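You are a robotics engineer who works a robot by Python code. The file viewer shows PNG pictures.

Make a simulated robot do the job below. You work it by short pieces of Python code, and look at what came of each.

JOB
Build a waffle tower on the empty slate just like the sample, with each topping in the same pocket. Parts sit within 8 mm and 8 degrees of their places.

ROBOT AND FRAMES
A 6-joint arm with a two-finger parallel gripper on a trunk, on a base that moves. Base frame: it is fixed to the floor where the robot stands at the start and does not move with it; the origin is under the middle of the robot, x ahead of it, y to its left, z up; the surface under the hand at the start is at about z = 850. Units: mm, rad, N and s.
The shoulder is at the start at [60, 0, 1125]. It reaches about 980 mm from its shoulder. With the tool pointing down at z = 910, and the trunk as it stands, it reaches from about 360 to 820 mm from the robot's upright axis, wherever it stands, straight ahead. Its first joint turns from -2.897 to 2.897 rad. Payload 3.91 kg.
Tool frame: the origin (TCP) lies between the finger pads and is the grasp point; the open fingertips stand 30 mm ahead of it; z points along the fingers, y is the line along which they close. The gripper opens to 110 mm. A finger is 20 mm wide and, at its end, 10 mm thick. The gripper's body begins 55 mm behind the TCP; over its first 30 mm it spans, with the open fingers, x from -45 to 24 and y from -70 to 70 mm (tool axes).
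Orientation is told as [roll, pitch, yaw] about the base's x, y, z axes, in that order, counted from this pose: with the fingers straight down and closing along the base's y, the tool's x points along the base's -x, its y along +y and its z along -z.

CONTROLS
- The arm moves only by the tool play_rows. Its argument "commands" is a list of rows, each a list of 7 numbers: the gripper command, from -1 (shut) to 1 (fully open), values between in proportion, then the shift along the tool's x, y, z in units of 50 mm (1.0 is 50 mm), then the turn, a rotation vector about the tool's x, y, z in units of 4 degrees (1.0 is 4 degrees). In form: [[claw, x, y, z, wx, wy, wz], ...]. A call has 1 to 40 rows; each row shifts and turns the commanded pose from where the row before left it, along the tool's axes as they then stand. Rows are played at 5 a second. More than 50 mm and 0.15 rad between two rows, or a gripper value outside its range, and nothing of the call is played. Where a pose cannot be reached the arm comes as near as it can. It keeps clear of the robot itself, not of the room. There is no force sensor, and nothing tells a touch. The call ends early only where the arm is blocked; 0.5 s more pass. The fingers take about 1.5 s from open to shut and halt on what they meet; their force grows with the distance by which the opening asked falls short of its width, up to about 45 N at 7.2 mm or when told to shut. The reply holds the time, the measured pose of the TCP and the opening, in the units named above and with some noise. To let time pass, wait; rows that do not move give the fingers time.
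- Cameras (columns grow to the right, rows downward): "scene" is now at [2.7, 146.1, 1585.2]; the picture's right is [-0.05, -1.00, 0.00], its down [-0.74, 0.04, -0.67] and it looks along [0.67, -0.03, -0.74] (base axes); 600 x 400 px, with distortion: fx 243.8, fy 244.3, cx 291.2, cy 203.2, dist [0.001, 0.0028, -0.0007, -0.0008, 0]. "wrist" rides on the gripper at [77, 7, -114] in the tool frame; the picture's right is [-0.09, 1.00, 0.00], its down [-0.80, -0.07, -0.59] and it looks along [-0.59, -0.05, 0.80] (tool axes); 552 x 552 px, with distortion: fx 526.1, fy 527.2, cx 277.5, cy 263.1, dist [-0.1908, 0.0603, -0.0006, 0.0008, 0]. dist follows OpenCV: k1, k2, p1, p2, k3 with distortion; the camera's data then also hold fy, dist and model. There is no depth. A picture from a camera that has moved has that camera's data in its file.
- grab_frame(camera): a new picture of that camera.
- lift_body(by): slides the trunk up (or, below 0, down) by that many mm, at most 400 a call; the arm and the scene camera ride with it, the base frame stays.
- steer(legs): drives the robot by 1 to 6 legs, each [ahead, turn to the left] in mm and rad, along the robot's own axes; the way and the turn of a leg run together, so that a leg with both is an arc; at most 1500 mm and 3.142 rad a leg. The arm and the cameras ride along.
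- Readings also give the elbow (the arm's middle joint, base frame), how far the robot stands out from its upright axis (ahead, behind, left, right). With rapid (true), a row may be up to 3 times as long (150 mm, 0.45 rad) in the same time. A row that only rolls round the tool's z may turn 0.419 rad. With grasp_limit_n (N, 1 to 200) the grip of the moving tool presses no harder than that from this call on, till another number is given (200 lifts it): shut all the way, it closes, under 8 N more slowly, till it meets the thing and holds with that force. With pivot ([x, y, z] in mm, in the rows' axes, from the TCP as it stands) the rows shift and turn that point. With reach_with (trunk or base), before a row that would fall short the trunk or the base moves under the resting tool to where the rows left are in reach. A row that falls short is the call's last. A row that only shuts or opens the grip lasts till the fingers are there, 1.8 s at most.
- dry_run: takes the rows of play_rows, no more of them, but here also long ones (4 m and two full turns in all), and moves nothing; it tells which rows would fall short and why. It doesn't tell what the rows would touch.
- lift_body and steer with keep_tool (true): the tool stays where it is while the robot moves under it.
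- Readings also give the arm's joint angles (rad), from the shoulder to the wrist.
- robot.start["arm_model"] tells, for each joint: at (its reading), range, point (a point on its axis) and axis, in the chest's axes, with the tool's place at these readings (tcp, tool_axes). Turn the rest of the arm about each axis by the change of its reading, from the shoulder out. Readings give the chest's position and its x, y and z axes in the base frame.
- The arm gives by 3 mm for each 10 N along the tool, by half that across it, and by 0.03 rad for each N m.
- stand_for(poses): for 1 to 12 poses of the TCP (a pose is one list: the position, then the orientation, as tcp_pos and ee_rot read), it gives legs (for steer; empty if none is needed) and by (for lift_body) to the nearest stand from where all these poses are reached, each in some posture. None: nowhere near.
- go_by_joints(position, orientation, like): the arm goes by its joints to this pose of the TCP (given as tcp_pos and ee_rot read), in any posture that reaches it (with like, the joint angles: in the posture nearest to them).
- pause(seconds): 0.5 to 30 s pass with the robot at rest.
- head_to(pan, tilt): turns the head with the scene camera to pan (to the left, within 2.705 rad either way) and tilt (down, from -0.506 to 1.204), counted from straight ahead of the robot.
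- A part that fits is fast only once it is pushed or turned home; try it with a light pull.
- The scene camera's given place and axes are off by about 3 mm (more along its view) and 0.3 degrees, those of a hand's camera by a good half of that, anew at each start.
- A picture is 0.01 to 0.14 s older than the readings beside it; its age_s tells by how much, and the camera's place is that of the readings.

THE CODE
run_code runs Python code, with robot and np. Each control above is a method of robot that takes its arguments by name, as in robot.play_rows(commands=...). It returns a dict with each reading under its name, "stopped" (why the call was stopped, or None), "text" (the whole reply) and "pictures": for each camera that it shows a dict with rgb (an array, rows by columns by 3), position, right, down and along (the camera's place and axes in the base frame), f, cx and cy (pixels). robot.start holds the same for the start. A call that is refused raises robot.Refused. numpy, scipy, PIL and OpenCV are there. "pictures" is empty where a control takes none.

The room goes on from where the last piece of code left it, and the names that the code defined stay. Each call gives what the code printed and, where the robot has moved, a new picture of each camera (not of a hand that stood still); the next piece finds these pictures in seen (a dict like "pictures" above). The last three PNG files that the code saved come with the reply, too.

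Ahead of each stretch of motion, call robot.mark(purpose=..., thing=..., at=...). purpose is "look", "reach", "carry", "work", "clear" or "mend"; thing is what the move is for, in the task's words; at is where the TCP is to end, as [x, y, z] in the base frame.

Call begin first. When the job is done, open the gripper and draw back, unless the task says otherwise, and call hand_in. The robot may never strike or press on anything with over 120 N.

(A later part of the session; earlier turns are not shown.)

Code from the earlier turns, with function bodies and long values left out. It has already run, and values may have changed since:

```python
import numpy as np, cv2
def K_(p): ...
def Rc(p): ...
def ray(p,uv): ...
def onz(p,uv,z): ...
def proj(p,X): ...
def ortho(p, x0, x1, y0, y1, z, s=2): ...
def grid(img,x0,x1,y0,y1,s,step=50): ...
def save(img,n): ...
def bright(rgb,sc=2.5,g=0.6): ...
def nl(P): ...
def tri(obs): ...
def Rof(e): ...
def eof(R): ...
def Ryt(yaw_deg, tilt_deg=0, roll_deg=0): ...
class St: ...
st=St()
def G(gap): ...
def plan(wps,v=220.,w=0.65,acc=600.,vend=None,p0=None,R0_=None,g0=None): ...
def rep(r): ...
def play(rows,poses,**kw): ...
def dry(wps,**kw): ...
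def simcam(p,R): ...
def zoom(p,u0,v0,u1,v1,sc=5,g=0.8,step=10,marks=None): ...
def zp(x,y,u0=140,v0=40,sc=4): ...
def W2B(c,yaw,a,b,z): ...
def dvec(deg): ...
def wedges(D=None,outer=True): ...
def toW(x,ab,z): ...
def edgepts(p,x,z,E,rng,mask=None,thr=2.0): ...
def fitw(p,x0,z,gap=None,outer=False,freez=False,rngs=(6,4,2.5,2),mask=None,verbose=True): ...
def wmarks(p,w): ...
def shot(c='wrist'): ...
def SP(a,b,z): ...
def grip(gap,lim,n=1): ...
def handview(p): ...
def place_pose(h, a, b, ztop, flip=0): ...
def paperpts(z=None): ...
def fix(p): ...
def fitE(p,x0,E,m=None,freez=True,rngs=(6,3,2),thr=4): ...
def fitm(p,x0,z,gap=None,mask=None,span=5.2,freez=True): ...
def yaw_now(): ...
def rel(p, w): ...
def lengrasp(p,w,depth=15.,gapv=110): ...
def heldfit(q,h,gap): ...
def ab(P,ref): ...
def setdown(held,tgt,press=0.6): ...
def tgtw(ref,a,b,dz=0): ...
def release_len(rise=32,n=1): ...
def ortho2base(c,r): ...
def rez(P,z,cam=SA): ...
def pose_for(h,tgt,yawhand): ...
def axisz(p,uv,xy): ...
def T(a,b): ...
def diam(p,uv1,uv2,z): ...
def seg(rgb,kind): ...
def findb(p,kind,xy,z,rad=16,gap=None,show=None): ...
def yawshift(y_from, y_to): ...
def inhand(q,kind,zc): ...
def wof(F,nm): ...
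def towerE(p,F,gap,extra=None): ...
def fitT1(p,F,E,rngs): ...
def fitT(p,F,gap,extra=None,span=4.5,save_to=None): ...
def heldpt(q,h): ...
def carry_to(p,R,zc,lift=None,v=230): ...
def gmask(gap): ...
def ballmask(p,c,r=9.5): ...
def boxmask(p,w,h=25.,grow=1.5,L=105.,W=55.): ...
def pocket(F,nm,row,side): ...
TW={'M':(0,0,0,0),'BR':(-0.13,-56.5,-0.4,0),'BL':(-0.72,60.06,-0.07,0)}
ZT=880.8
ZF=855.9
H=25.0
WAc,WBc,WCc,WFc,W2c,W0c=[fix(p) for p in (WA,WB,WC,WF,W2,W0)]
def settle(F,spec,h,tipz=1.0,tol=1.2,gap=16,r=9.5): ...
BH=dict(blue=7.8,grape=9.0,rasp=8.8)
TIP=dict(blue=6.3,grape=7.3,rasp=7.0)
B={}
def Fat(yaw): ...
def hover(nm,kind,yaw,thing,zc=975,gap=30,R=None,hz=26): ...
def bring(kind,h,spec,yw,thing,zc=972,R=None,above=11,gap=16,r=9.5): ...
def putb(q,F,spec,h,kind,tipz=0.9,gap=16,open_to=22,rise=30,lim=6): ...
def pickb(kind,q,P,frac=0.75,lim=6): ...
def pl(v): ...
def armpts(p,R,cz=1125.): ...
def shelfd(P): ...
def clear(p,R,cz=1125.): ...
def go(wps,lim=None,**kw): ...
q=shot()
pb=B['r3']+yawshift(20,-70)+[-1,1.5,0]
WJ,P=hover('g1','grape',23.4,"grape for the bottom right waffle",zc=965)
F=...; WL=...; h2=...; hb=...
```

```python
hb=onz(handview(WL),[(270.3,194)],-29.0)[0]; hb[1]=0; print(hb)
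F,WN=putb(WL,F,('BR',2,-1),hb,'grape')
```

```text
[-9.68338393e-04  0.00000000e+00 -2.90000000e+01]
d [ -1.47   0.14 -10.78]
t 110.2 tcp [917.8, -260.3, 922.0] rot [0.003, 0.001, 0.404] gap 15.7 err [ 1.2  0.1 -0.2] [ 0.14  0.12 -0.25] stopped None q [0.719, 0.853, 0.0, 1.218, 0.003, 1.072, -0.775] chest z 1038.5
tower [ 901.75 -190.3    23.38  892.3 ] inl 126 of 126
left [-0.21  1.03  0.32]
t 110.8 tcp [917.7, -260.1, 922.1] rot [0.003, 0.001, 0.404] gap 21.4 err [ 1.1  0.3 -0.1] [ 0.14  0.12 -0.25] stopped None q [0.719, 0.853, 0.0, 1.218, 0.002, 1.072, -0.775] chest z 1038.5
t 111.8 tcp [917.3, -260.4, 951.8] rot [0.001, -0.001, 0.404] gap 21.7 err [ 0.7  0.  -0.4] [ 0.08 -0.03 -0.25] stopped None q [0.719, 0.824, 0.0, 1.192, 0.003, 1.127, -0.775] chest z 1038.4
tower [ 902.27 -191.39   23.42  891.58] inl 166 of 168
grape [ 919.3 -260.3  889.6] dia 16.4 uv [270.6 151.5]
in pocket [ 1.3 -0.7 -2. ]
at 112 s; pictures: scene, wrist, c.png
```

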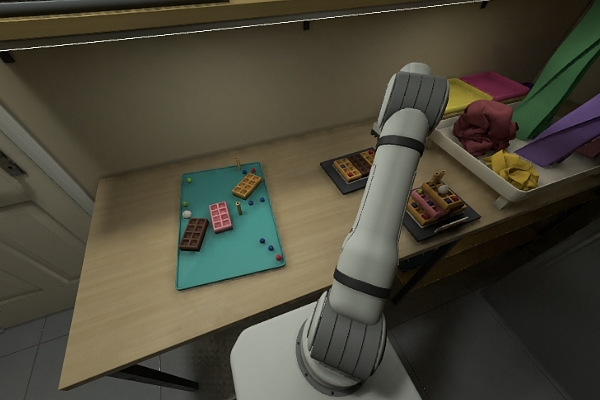

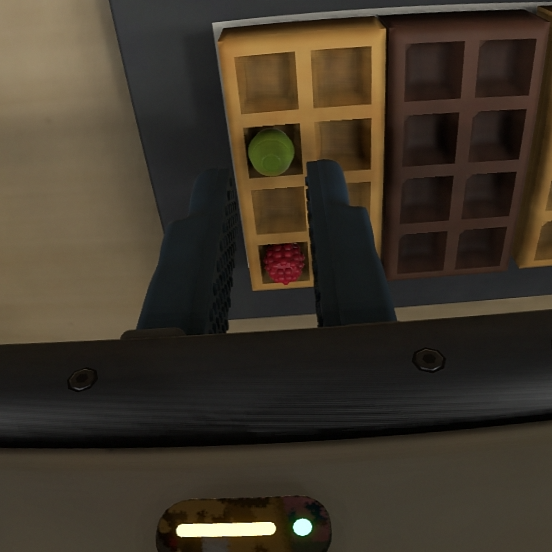

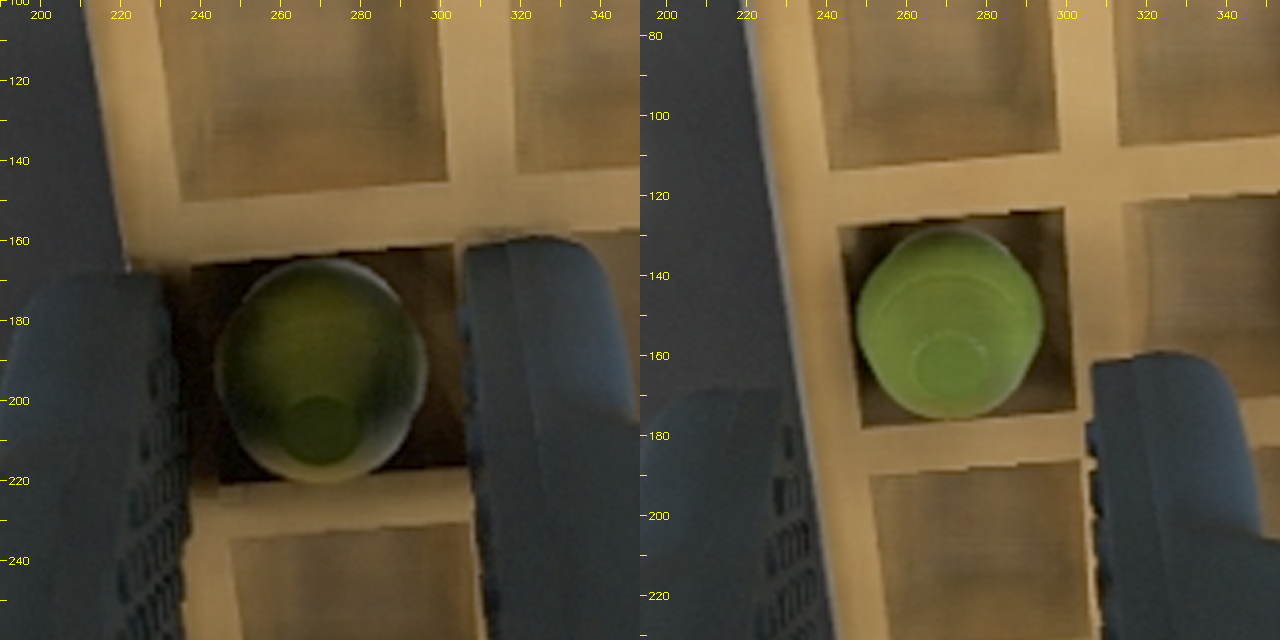

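```python
WJ,P=hover('b2','blue',23.4,"blueberry for the bottom right waffle",zc=965)
if P is not None and np.linalg.norm((P-WJ['tcp'])[:2])<7:
    WK,hb=pickb('blue',WJ,P)
    WL,F=bring('blue',hb,('BR',1,-1),23.4,"blueberry to the bottom right waffle, first pocket",zc=965)
    h2=inhand(WL,'blue',hb[2])
    save(np.hstack([zoom(WK,190,110,350,270,4,0.6),zoom(WL,190,110,350,270,4,0.7)]),'b.png')
    if h2 is not None and abs(h2[0]-hb[0])<1.2:
        F,WN=putb(WL,F,('BR',1,-1),hb,'blue',tipz=0.7)
```

```text
18 every row is in reach
t 115.6 tcp [580.3, 162.7, 910.9] rot [0.002, 0.002, 0.403] gap 29.7 err [ 0.4  1.5 -1. ] [ 0.06  0.15 -0.31] stopped None q [-0.216, 0.22, 0.0, 2.409, 0.005, 0.513, 0.157] chest z 1038.4
blue [581.1 162.2 863.7] dia 15.8 uv [265.4 165.1]
t 116.6 tcp [581.0, 161.5, 891.9] rot [0.003, 0.001, 0.404] gap 29.7 err [ 0.7  1.4 -0.2] [ 0.14  0.12 -0.25] stopped None q [-0.208, 0.271, 0.0, 2.421, 0.007, 0.45, 0.147] chest z 1038.4
tips over floor 6.0
blue [ -1.9   0.6 -28.2] dia 15.9 uv [271.5 189.7]
t 118.3 tcp [581.2, 161.7, 892.0] rot [0.001, 0.001, 0.404] gap 15.6 err [ 0.9  1.6 -0.1] [ 0.03  0.08 -0.25] stopped None q [-0.209, 0.272, 0.0, 2.419, 0.005, 0.452, 0.148] chest z 1038.4
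blue [ -3.   -3.  -28.2] dia 24.7 uv [259.5 187.4]
t 122.3 tcp [898.8, -269.8, 932.2] rot [0.003, 0.001, 0.404] gap 15.6 err [ 1.8 -0.3 -0.8] [ 0.14  0.12 -0.25] stopped None q [0.742, 0.805, 0.0, 1.285, 0.002, 1.056, -0.799] chest z 1038.5
tower [ 901.96 -192.19   23.37  891.99] inl 111 of 112
pocket - held [ -0.72   0.98 -13.11] err [ 1.2 -0.6  0.3]
blue [ -1.7   0.1 -28.2] dia 14.4 uv [270.  190.4]
at 122 s; pictures: scene, wrist, a.png, b.png
```

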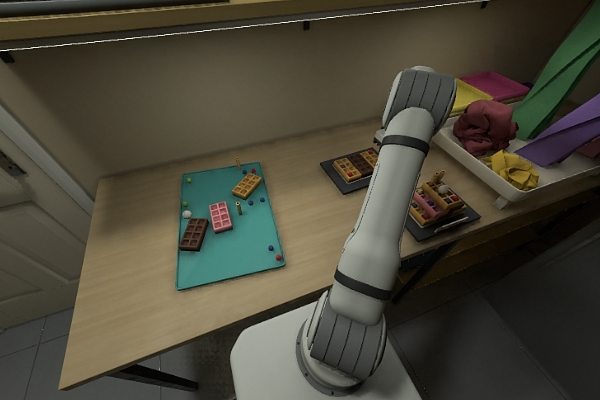

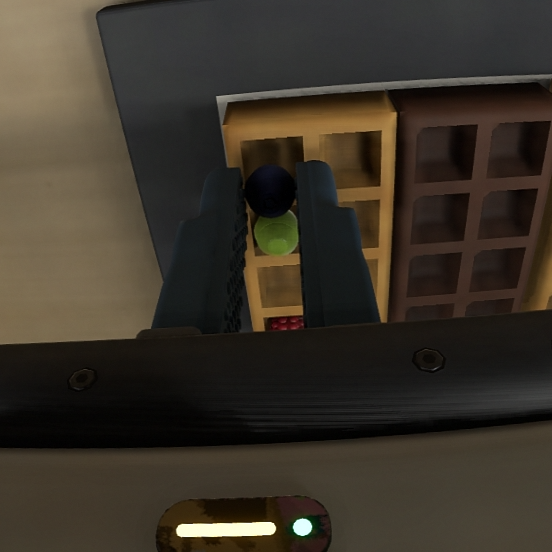

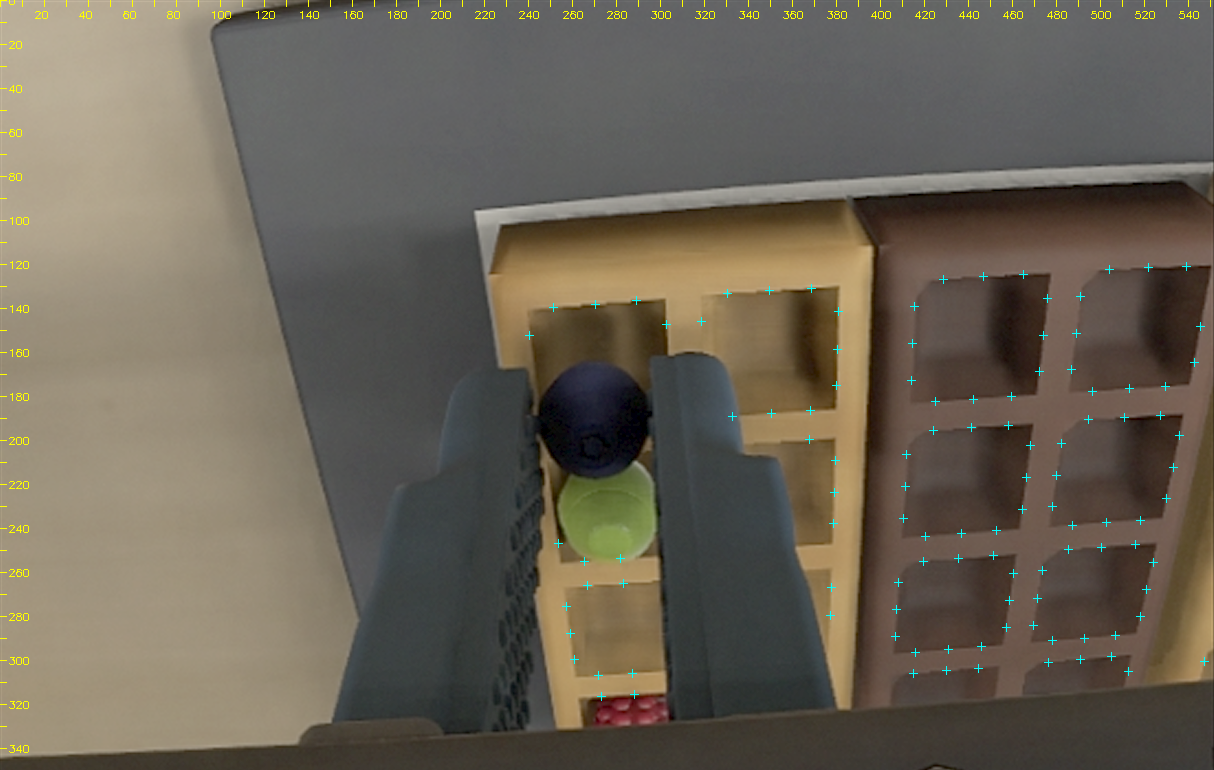

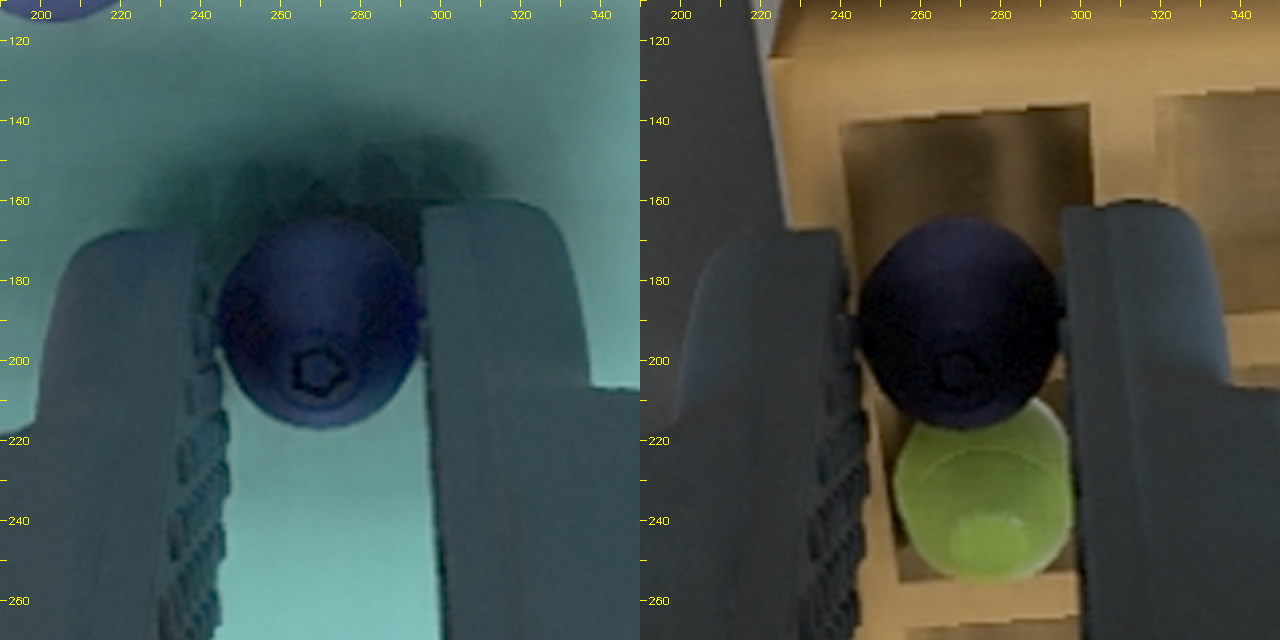

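```python
def pickb(kind,q,P,frac=0.75,lim=6):
    d=(P-q['tcp']); e=q['tcp']-st.p
    t=st.p+d+(1-frac)*e; t[2]=ZF+30+TIP[kind]-0.6*np.clip(e[2],-0.5,1.5)
    go([(np.r_[t[:2],t[2]+12],None,None,4),(t,None,None)],v=70)
    q2=shot(); tip=0.5*(q2['tcp'][2]+st.r['tcp_pos'][2])-30-ZF; tip=0.7*tip+0.3*TIP[kind]; print('tips over floor',round(tip,1))
    zc=-30+BH[kind]-tip; Hq=handview(q2); h=findb(Hq,kind,(0,0),zc,rad=12,gap=30)
    if h is None or abs(h[0])>4.5 or abs(h[1])>4: raise RuntimeError('berry not between the fingers')
    r=grip(0,lim)
    if not 12<r['finger_gap']<19: raise RuntimeError('gap')
    return shot(),np.array([h[0],0,h[2]])
hb=np.array([-1.7,0,-28.2])
F,WN=putb(WL,F,('BR',1,-1),hb,'blue',tipz=0.7)
```

```text
d [ -1.94   0.46 -10.61]
t 123.1 tcp [895.0, -269.8, 921.8] rot [0.003, 0.001, 0.404] gap 15.6 err [-0.  -0.7 -0.6] [ 0.14  0.12 -0.25] stopped None q [0.744, 0.81, 0.0, 1.304, 0.002, 1.03, -0.799] chest z 1038.4
tower [ 901.71 -192.43   23.26  891.43] inl 87 of 88
left [0.17 0.06 0.15]
t 123.8 tcp [895.2, -269.8, 921.8] rot [0.001, 0.001, 0.404] gap 22.2 err [ 0.2 -0.7 -0.6] [ 0.03  0.08 -0.25] stopped None q [0.742, 0.81, 0.0, 1.304, 0.002, 1.03, -0.799] chest z 1038.5
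t 124.8 tcp [896.4, -268.3, 952.0] rot [0.001, 0.001, 0.404] gap 22.3 err [ 1.4  0.8 -0.4] [ 0.03  0.08 -0.25] stopped None q [0.742, 0.777, 0.0, 1.279, 0.002, 1.087, -0.798] chest z 1038.4
tower [ 902.93 -192.22   23.37  892.46] inl 149 of 157
blue [ 895.9 -269.9  890.5] dia 15.8 uv [270.6 145.7]
in pocket [ 0.3  0.3 -2. ]
at 125 s; pictures: scene, wrist, c.png
```

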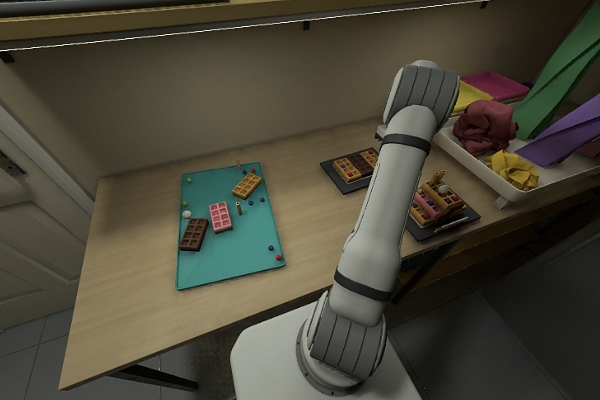

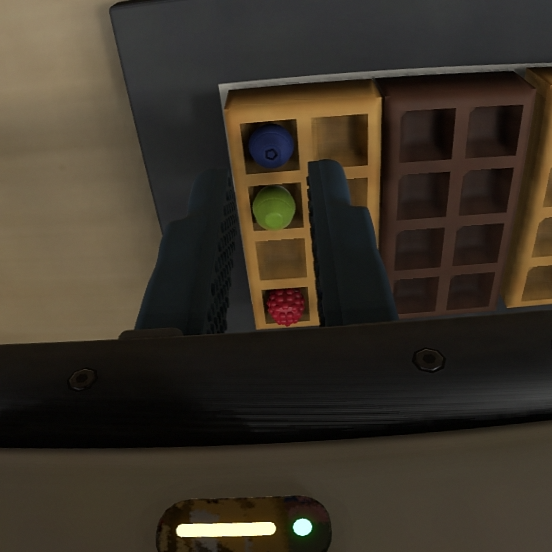

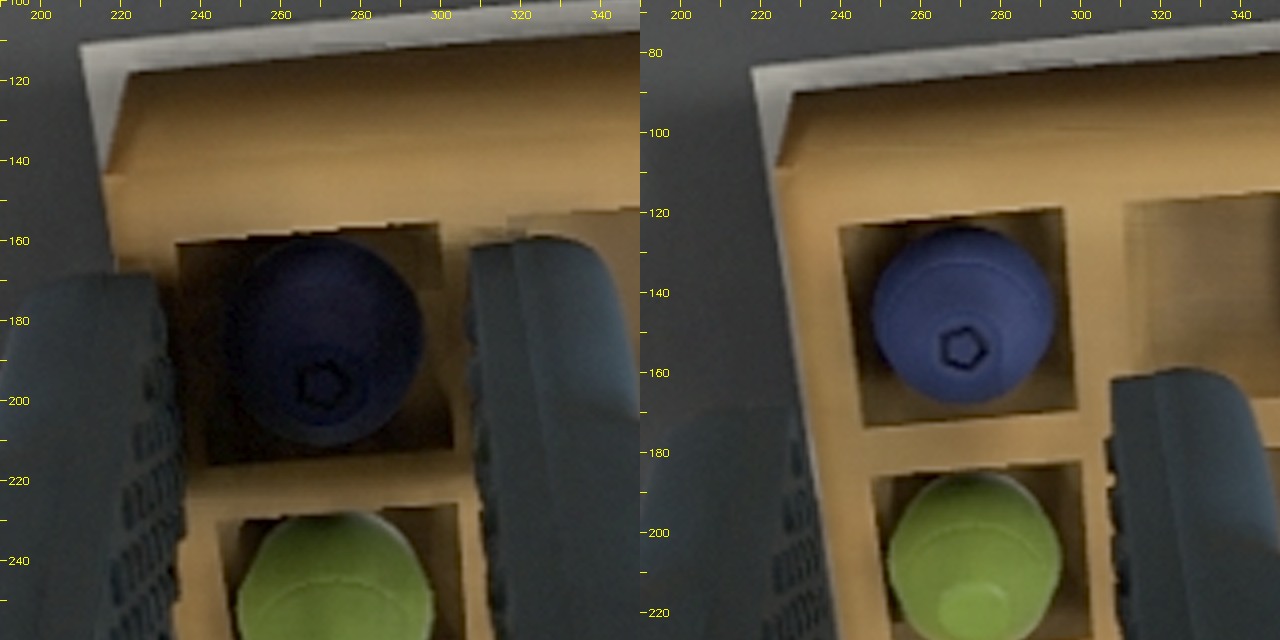

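```python
F=Fat(23.4); F[:2]=[902.3,-191.8]; tp=pocket(F,'BL',3,1); pp=tp+[0,0,30+14]
robot.mark(purpose="mend",thing="blueberry lying on its side",at=(tp+[0,0,30.4]).tolist())
go([(pp+[0,-20,10],Ryt(23.4),26,20),(pp,None,None,0,80)],v=170,lim=200)
WJ=shot(); F=fitT(WJ,F,26,save_to='a.png'); tp=pocket(F,'BL',3,1); P=findb(WJ,'blue',tp,tp[2]-2.2,gap=26); print((P-tp).round(1),(P-WJ['tcp']).round(1))
save(zoom(WJ,190,100,350,260,6,0.6),'b.png')
```

```text
t 126.7 tcp [883.3, -120.0, 935.3] rot [0.005, 0.002, 0.402] gap 25.3 err [-1.   0.6 -0.7] [ 0.22  0.22 -0.37] stopped None q [0.518, 0.668, 0.0, 1.531, 0.002, 0.944, -0.574] chest z 1038.4
tower [ 900.92 -191.49   23.64  892.43] inl 140 of 156
blue [ 881.6 -120.6  890.2] dia 15.4 uv [272.1 163.5]
[-1.1 -0.3 -2.2] [ -2.4  -0.3 -45.7]
at 127 s; pictures: scene, wrist, a.png, b.png
```

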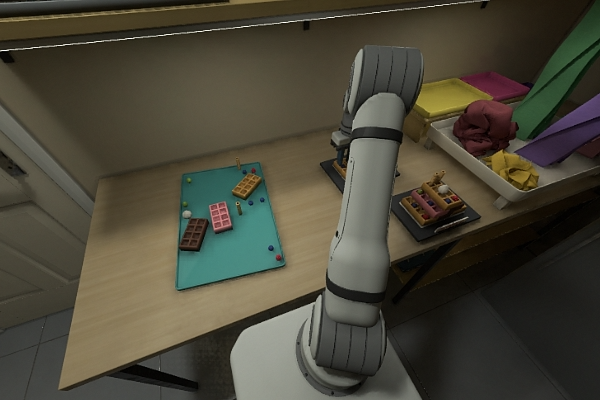

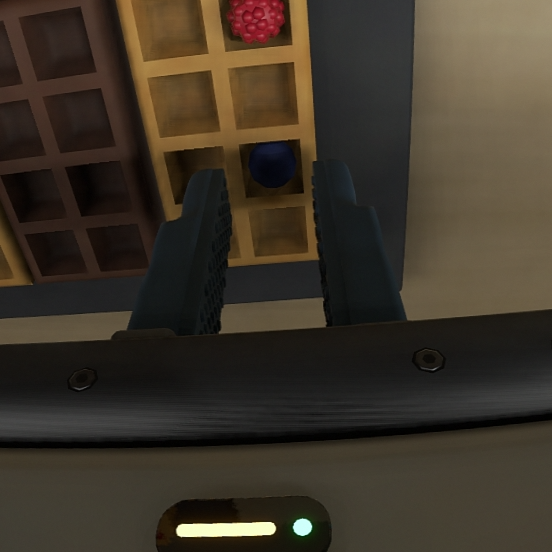

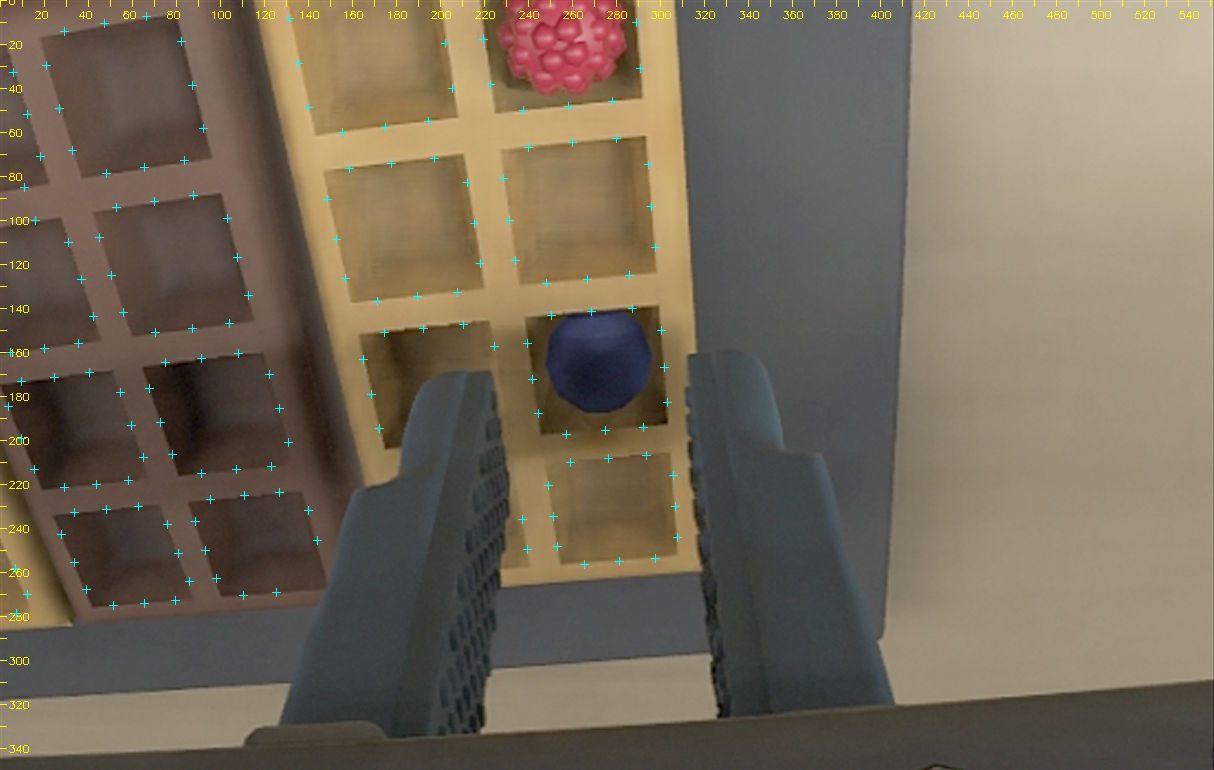

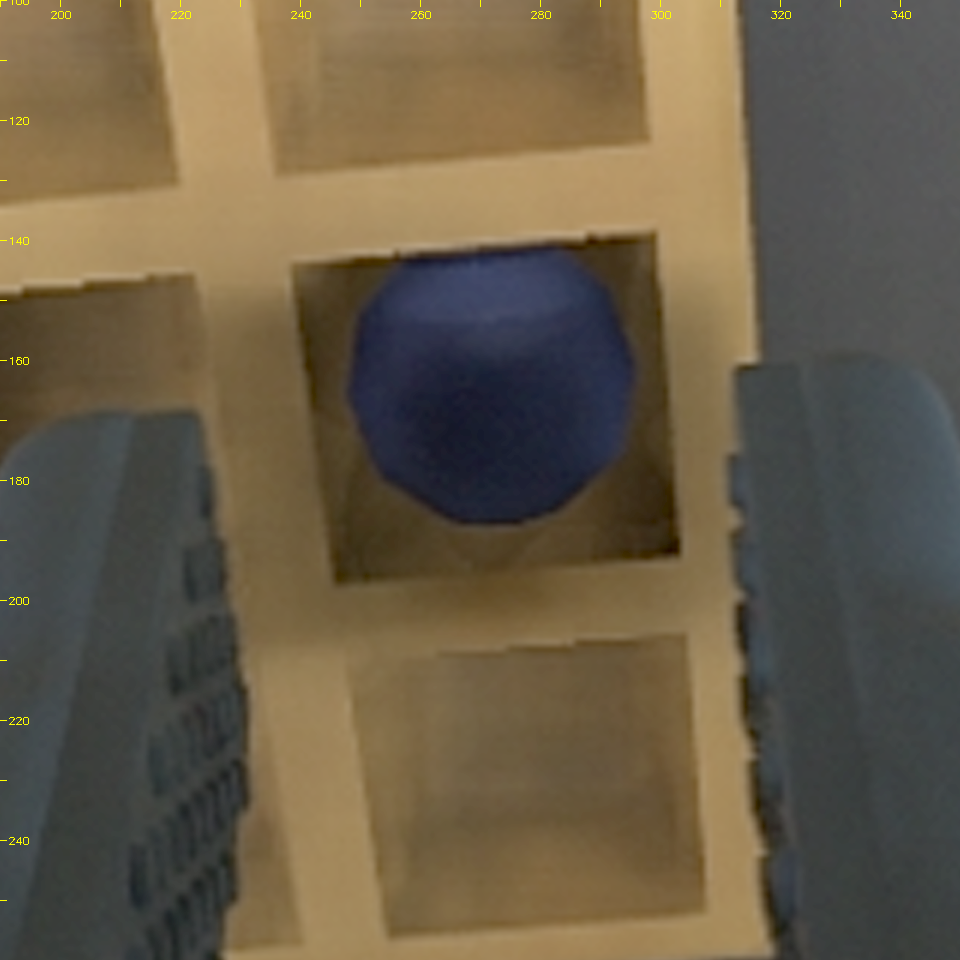

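```python
dz=tp[2]+30.7-WJ['tcp'][2]
go([(st.p+0.7*dvec(113.4)+[0,0,dz],None,None)],v=30)
q=shot(); F=fitT(q,F,26,span=0); tp=pocket(F,'BL',3,1); over=q['tcp'][2]-30-tp[2]; h=findb(handview(q),'blue',(0,0),-30-over-2.2,gap=26); print('over',over)
if over>1.3:
    go([(st.p+[0,0,0.7-over],None,None)],v=15); q=shot(); F=fitT(q,F,26,span=0); over=q['tcp'][2]-30-F[3]; h=findb(handview(q),'blue',(0,0),-30-over-2.2,gap=26); print('over',over)
r=grip(0,5); q1=shot()
if r['finger_gap']>11:
    go([(st.p+[0,0,22],None,None)],v=50)
q2=shot()
save(np.hstack([zoom(q1,190,100,350,260,4,0.5),zoom(q2,190,100,350,260,4,0.5)]),'b.png')
```

```text
t 127.6 tcp [883.6, -120.0, 922.8] rot [0.006, 0.002, 0.402] gap 25.3 err [-0.4 -0.1 -0.4] [ 0.27  0.24 -0.37] stopped None q [0.518, 0.686, 0.0, 1.539, 0.002, 0.918, -0.574] chest z 1038.4
tower [ 900.8  -190.86   23.52  892.34] inl 123 of 140
blue [ -2.7  -0.2 -32.7] dia 15.2 uv [269.  180.7]
over 0.468977001781127
t 129.8 tcp [883.8, -118.8, 927.2] rot [-0.002, -0.007, 0.402] gap 0.3 err [-0.2  1.1  4. ] [ 0.05 -0.41 -0.37] stopped None q [0.517, 0.677, 0.0, 1.543, 0.002, 0.916, -0.572] chest z 1038.5
at 130 s; pictures: scene, wrist, b.png
```

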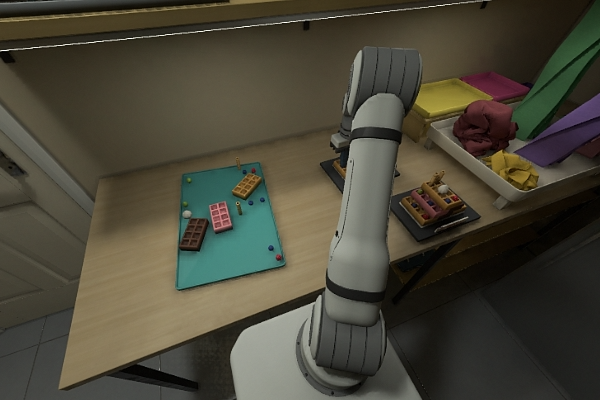

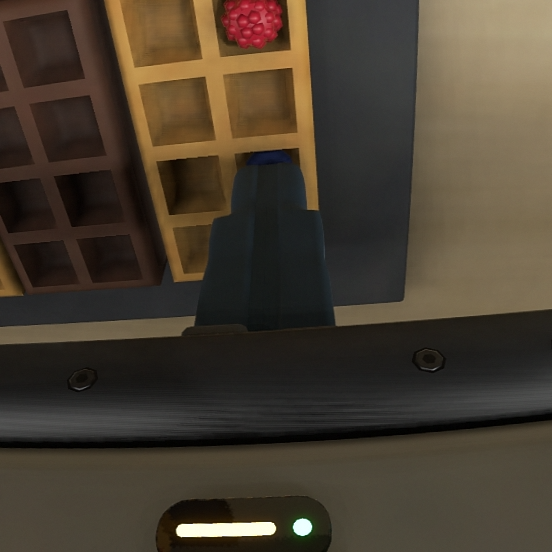

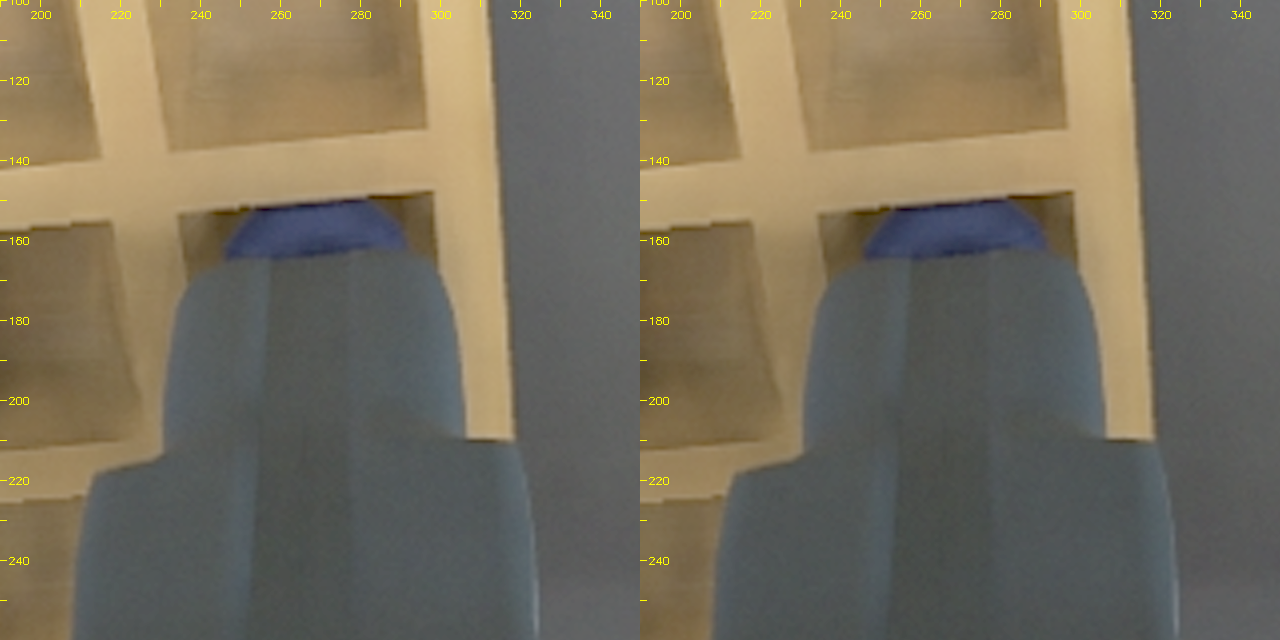

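```python
Fq=fitT(q2,F,1,span=0); print('tips over rim',q2['tcp'][2]-30-Fq[3])
p0=st.p.copy()
go([(p0+[0,0,6],None,None)],v=30)
grip(21,6)
q=shot(); F=fitT(q,F,21,span=0); tp=pocket(F,'BL',3,1); over=q['tcp'][2]-30-tp[2]; h=findb(handview(q),'blue',(0,0),-30-over-2.8,gap=21); print('over',over)
save(zoom(q,190,100,350,260,6,0.5),'b.png')
```

```text
tower [ 901.07 -191.47   23.59  892.24] inl 117 of 132
tips over rim 4.766726735595512
t 130.7 tcp [885.2, -119.2, 927.6] rot [0.001, -0.001, 0.401] gap 0.3 err [ 1.2  0.7 -1.6] [ 0.08 -0.03 -0.42] stopped None q [0.518, 0.677, 0.0, 1.538, 0.002, 0.925, -0.572] chest z 1038.4
t 131.4 tcp [885.3, -119.0, 927.4] rot [0.0, -0.002, 0.403] gap 21.0 err [ 1.3  0.9 -1.8] [ 0.05 -0.11 -0.31] stopped None q [0.517, 0.677, 0.0, 1.538, 0.002, 0.925, -0.572] chest z 1038.4
tower [ 900.25 -191.73   23.51  892.4 ] inl 110 of 141
blue [ -3.3   0.3 -38.8] dia 15.2 uv [270.7 170.3]
over 5.957989180537197
at 131 s; pictures: scene, wrist, b.png
```

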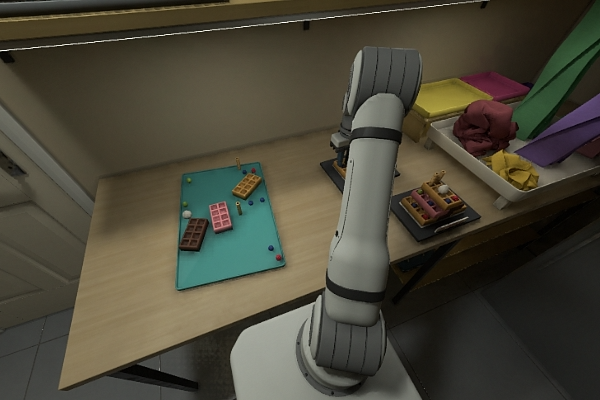

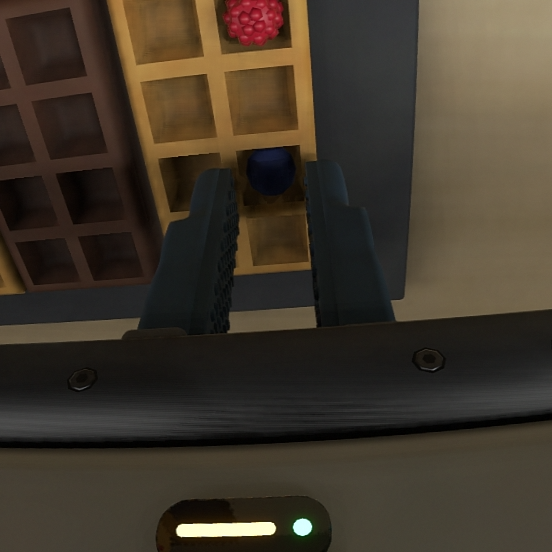

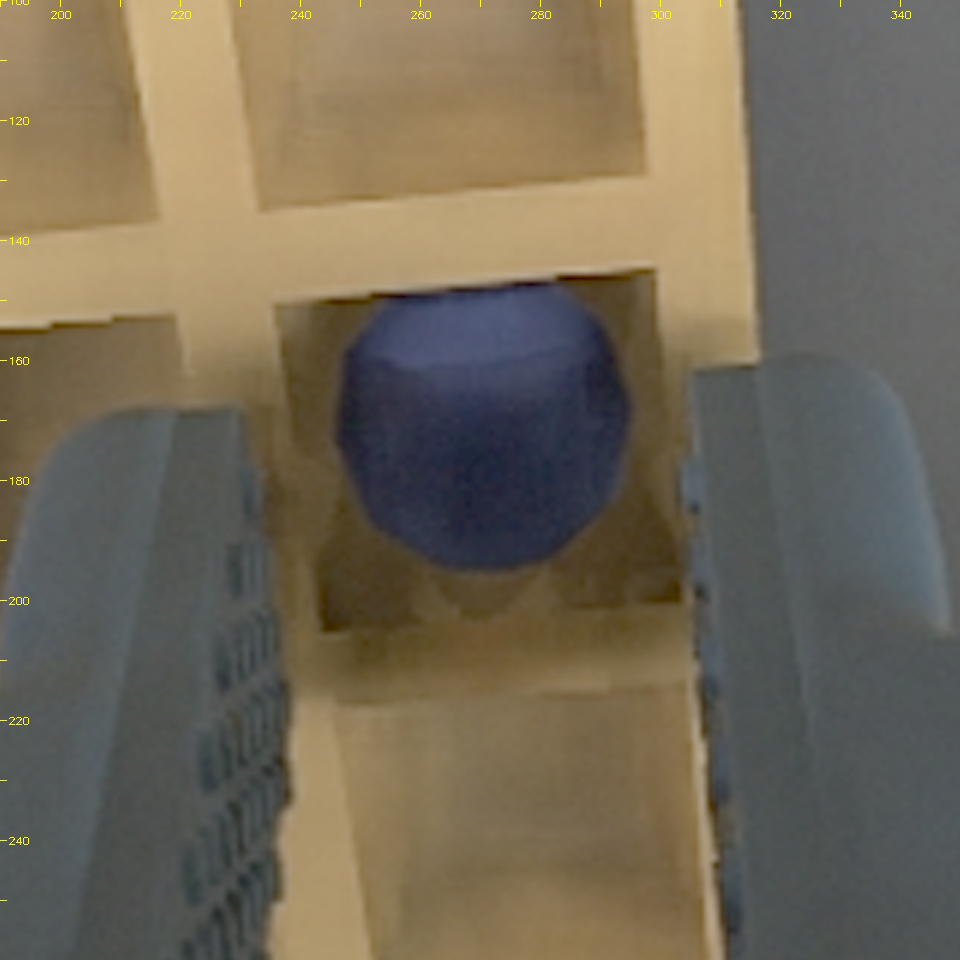

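```python
def each(q,F,gap,names):
    out={}
    for nm in names:
        m=np.ones((552,552),np.uint8)
        for n2,v in TW.items():
            if v[3]>TW[nm][3]: m*=boxmask(q,wof(F,n2))
        w=wof(F,nm); out[nm]=fitm(q,w[:3],w[3],gap,mask=m,span=0)
    return out
o=each(q,F,21,['M','BL']); print(ab(o['BL'][:3],o['M']).round(2),(o['BL']-o['M'])[2:].round(2))
go([(st.p+[0,0,0.2-over],None,None)],v=20)
q=shot(); F=fitT(q,F,21,span=0); over=q['tcp'][2]-30-F[3]; print('over',over)
r=grip(12.8,6); q1=shot(); F1=fitT(q1,F,14,span=0); print('over',q1['tcp'][2]-30-F1[3])
go([(st.p+[0,0,14],None,None)],v=30)
q2=shot()
save(np.hstack([zoom(q1,190,100,350,260,4,0.5),zoom(q2,190,100,350,260,4,0.5)]),'b.png')
```

```text
fitm [ 900.79 -191.94   23.22  891.77] inl 76 of 76 med 0.07
fitm [ 875.87 -136.93   23.37  891.54] inl 61 of 62 med 0.09
[[-1.21 60.39]] [ 0.15 -0.24]
t 132.1 tcp [884.8, -118.6, 923.2] rot [-0.001, 0.0, 0.401] gap 21.0 err [ 0.8  1.3 -0.3] [-0.05 -0.02 -0.42] stopped None q [0.517, 0.686, 0.0, 1.539, 0.002, 0.915, -0.572] chest z 1038.4
tower [ 901.61 -189.76   23.58  892.28] inl 106 of 131
over 0.9492453595890993
t 133.6 tcp [884.2, -117.9, 924.2] rot [-0.002, -0.003, 0.404] gap 11.7 err [0.2 2.  0.7] [-0.04 -0.2  -0.25] stopped None q [0.517, 0.684, 0.0, 1.539, 0.0, 0.916, -0.572] chest z 1038.5
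tower [ 900.2  -190.75   23.51  893.2 ] inl 105 of 127
over 2.1707598153337813
t 135.0 tcp [884.8, -120.6, 936.0] rot [-0.002, -0.003, 0.404] gap 12.7 err [ 0.8 -0.7 -1.5] [-0.04 -0.2  -0.25] stopped None q [0.518, 0.67, 0.0, 1.527, 0.0, 0.942, -0.572] chest z 1038.4
at 135 s; pictures: scene, wrist, b.png
```

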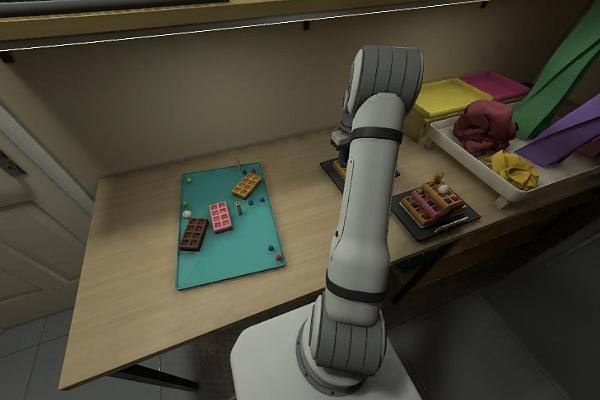

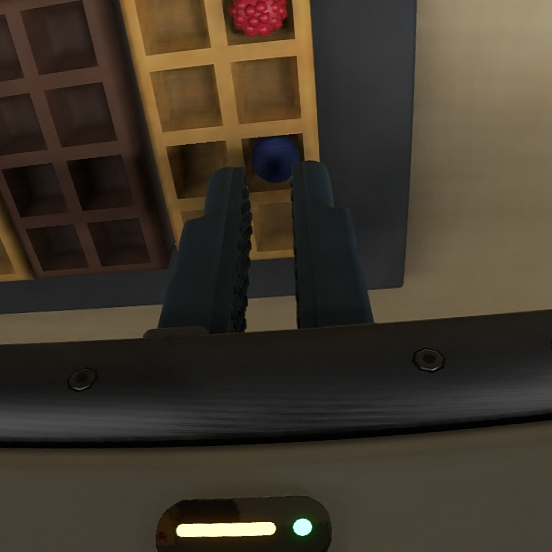

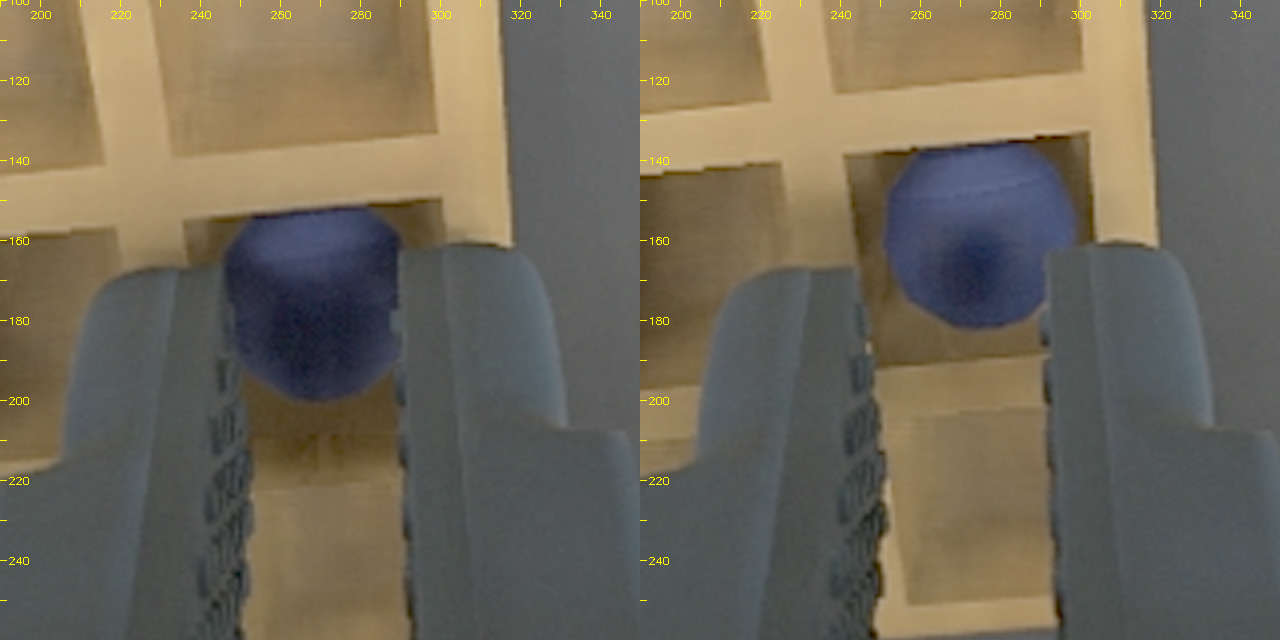

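```python
TW['BL']=(-1.1,60.3,0.1,0)
PK=fitm(W2c,[667.5,299.6,20],ZT,110,freez=False)
def hoverw(w,yh,thing,gap=110,zc=975):
    pg=np.array([w[0],w[1],0])+yawshift(20,yh); pg[2]=ZT+30+10
    d=pg-st.p; d[2]=0; u=d/np.linalg.norm(d); zc=max(zc,st.p[2]+10)
    wps=[(np.r_[st.p[:2]+20*u[:2],zc],None,None,40),(np.r_[pg[:2]-55*u[:2],zc],Ryt(yh),gap,55),(np.r_[pg[:2],pg[2]+28],None,None,25,130),(pg,None,None,0,90)]
    dd=dry(wps+[(pg+[0,0,-27],None,None)])
    if 'every row' not in dd['text']: raise RuntimeError('out of reach')
    robot.mark(purpose="reach",thing=thing,at=(pg-[0,0,27]).tolist())
    go(wps,lim=200); q=shot(); w2=fitm(q,w[:3],ZT,gap); save(zoom(q,0,0,552,350,2.2,0.7,marks=wmarks(q,w2)),'a.png'); print('rel',rel(q,w2).round(1)); return q,w2
WJ,g=hoverw(PK,PK[2]-90,"pink waffle for the second layer, left")
```

```text
fitm [667.15 298.98  19.97 880.8 ] inl 43 of 43 med 0.08
21 every row is in reach
t 139.5 tcp [668.4, 300.5, 919.9] rot [0.001, 0.001, -1.224] gap 109.8 err [ 2.3  0.1 -0.9] [ 0.07 -0.03 -0.1 ] stopped None q [-0.358, 0.475, 0.0, 1.937, 0.0, 0.728, 1.929] chest z 1038.5
fitm [663.79 302.19  19.99 881.15] inl 96 of 96 med 0.09
rel [ -2.9   0.3 -39.6]
at 139 s; pictures: scene, wrist, a.png
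```

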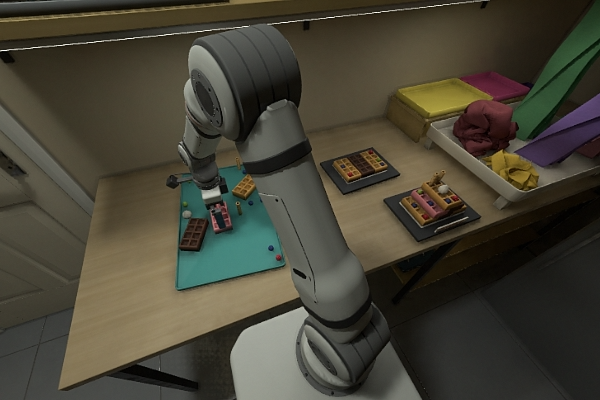

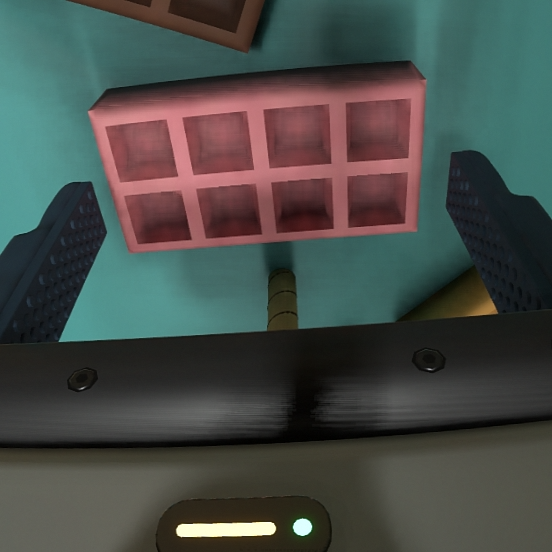

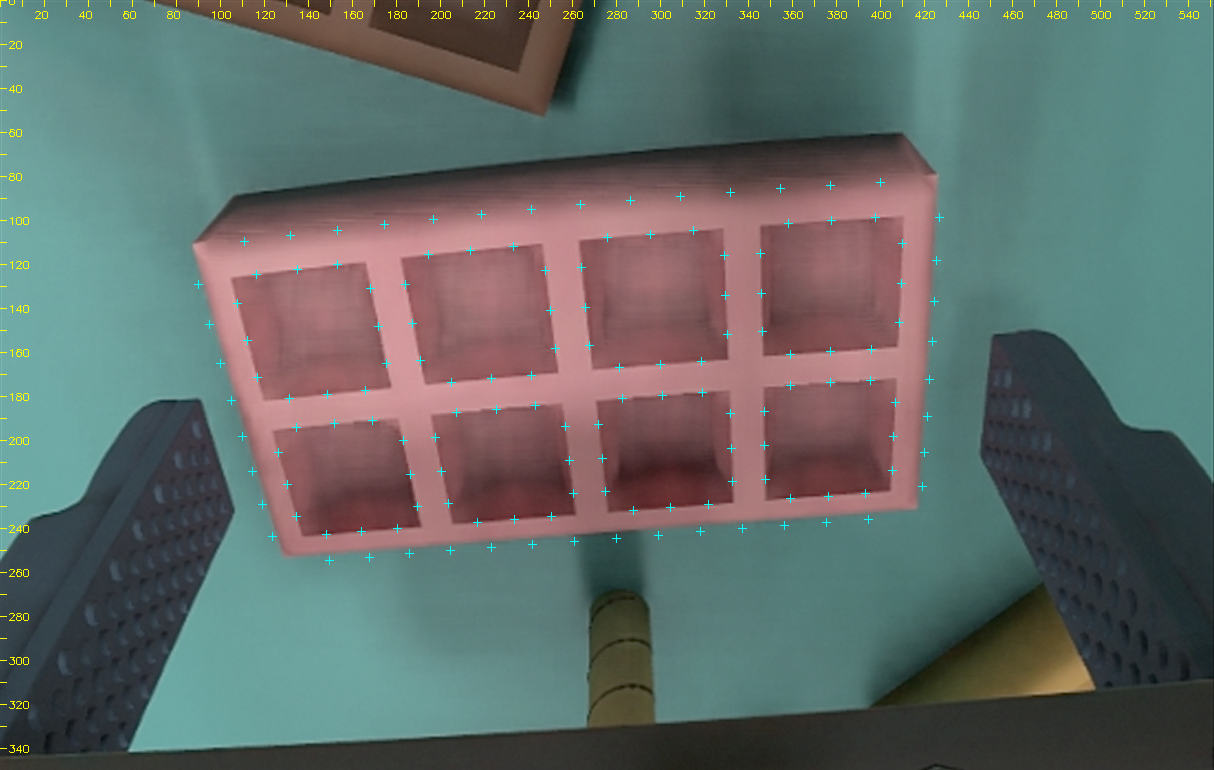

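```python
def lengrasp(p,w,depth=17.,gapv=110):
    yh=yaw_now(); dy=((w[2]-90-np.degrees(eof(p['Rt'])[2]))+90)%180-90
    t=st.p+rel(p,w)+[0,0,32.5]
    go([(t+[0,0,2.5],Ryt(yh+dy),None,2),(t,None,None)],v=50)
    for it in range(3):
        q=shot(); hq=fitm(handview(q),[0,0,90],-32.5,gapv)
        if abs(hq[1])<1.4 and abs(hq[0])<4 and abs(hq[2]-90)<1.5: break
        if abs(hq[1])>6 or abs(hq[0])>6 or it==2: raise RuntimeError('waffle not where expected')
        go([(st.p+0.8*hq[1]*dvec(yaw_now()+90),None,None)],v=30)
    t=st.p+0.6*hq[1]*dvec(yaw_now()+90)+[0,0,hq[3]+30-depth]
    go([(t,None,None)],v=45)
    q=shot(); hq=fitm(handview(q),[0,0,90],depth-30,gapv)
    if abs(hq[3]-(depth-30))>2.5 or abs(hq[0])>5 or abs(hq[1])>3: raise RuntimeError('not down')
    grip(0,14)
    q=shot(); return q,fitm(handview(q),[0,0,90],depth-30,105)
def bringw(h,a,b,k,yawhand,thing,gap,zc=995,above=14):
    F=Fat(yawhand); pp,yw=pose_for(h,tgtw(F,a,b,k*H),yawhand)
    robot.mark(purpose="carry",thing=thing,at=pp.tolist())
    wps=carry_to(pp+[0,0,above],Ryt(yw),zc); wps[0]=wps[0][:3]+(40,)
    go(wps)
    q=shot(); held,h=heldfit(q,h,gap); F=fitT(q,F,gap,extra=boxmask(q,held),save_to='a.png')
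    print('held vs tower',ab(held[:3],F).round(2),round(held[2]-F[2],2),round(held[3]-F[3],2),'err',(q['tcp']-st.p).round(1)); return q,F,held,h
B['s1']=onz(WJ,[(281.5,274.5)],ZF)[0]; print(B['s1'])
CB=np.array([601,368,-4.2,ZT]); c=onz(WJ,np.array([(545,116)])/2.2,ZT-2.3)[0]; print('choc corner',c, c-52.5*dvec(-4.2)+27.5*dvec(85.8))
CB[:2]=(c-52.5*dvec(-4.2)+27.5*dvec(85.8)+yawshift(-70,20))[:2]
WK,hk=lengrasp(WJ,g)
WL,F,held,hk=bringw(hk,-0.3,28.6,1,-66.7,"pink waffle to the second layer, left",105)
```

```text
[685.68357015 245.89256832 855.9       ]
choc corner [650.18784493 339.01292291 878.5       ] [599.8428853  370.28407639 878.5       ]
t 140.3 tcp [665.9, 300.9, 912.8] rot [0.003, 0.001, -1.224] gap 109.8 err [ 2.7  0.2 -0.9] [ 0.11 -0.14 -0.22] stopped None q [-0.363, 0.483, 0.0, 1.948, 0.0, 0.709, 1.934] chest z 1038.4
fitm [  0.4   -0.12  90.1  -32.84] inl 96 of 96 med 0.11
t 141.2 tcp [664.5, 300.8, 893.6] rot [0.003, 0.001, -1.224] gap 109.8 err [ 1.4  0.2 -0.3] [ 0.11 -0.14 -0.22] stopped None q [-0.365, 0.518, 0.0, 1.958, 0.0, 0.663, 1.936] chest z 1038.4
fitm [  1.09   0.96  90.1  -12.76] inl 91 of 91 med 0.11
t 142.2 tcp [663.7, 301.1, 894.3] rot [0.001, 0.001, -1.224] gap 104.6 err [0.6 0.5 0.4] [ 0.07 -0.03 -0.22] stopped None q [-0.367, 0.517, 0.0, 1.96, 0.0, 0.663, 1.936] chest z 1038.4
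fitm [ 1.070e+00  6.000e-02  9.006e+01 -1.252e+01] inl 90 of 90 med 0.12
t 146.3 tcp [889.3, -165.1, 944.6] rot [-0.004, 0.0, -1.17] gap 104.6 err [ 1.1 -0.9  1.1] [-0.09  0.21 -0.42] stopped None q [0.588, 0.689, 0.0, 1.466, -0.002, 0.988, 0.93] chest z 1038.4
fitm [ 1.080e+00  6.000e-02  9.006e+01 -1.251e+01] inl 90 of 90 med 0.11
tower [ 900.46 -190.55   23.36  891.64] inl 75 of 79
held vs tower [[-0.63 28.65]] -0.27 39.87 err [-0.1  0.7  0.5]
at 146 s; pictures: scene, wrist, a.png
```

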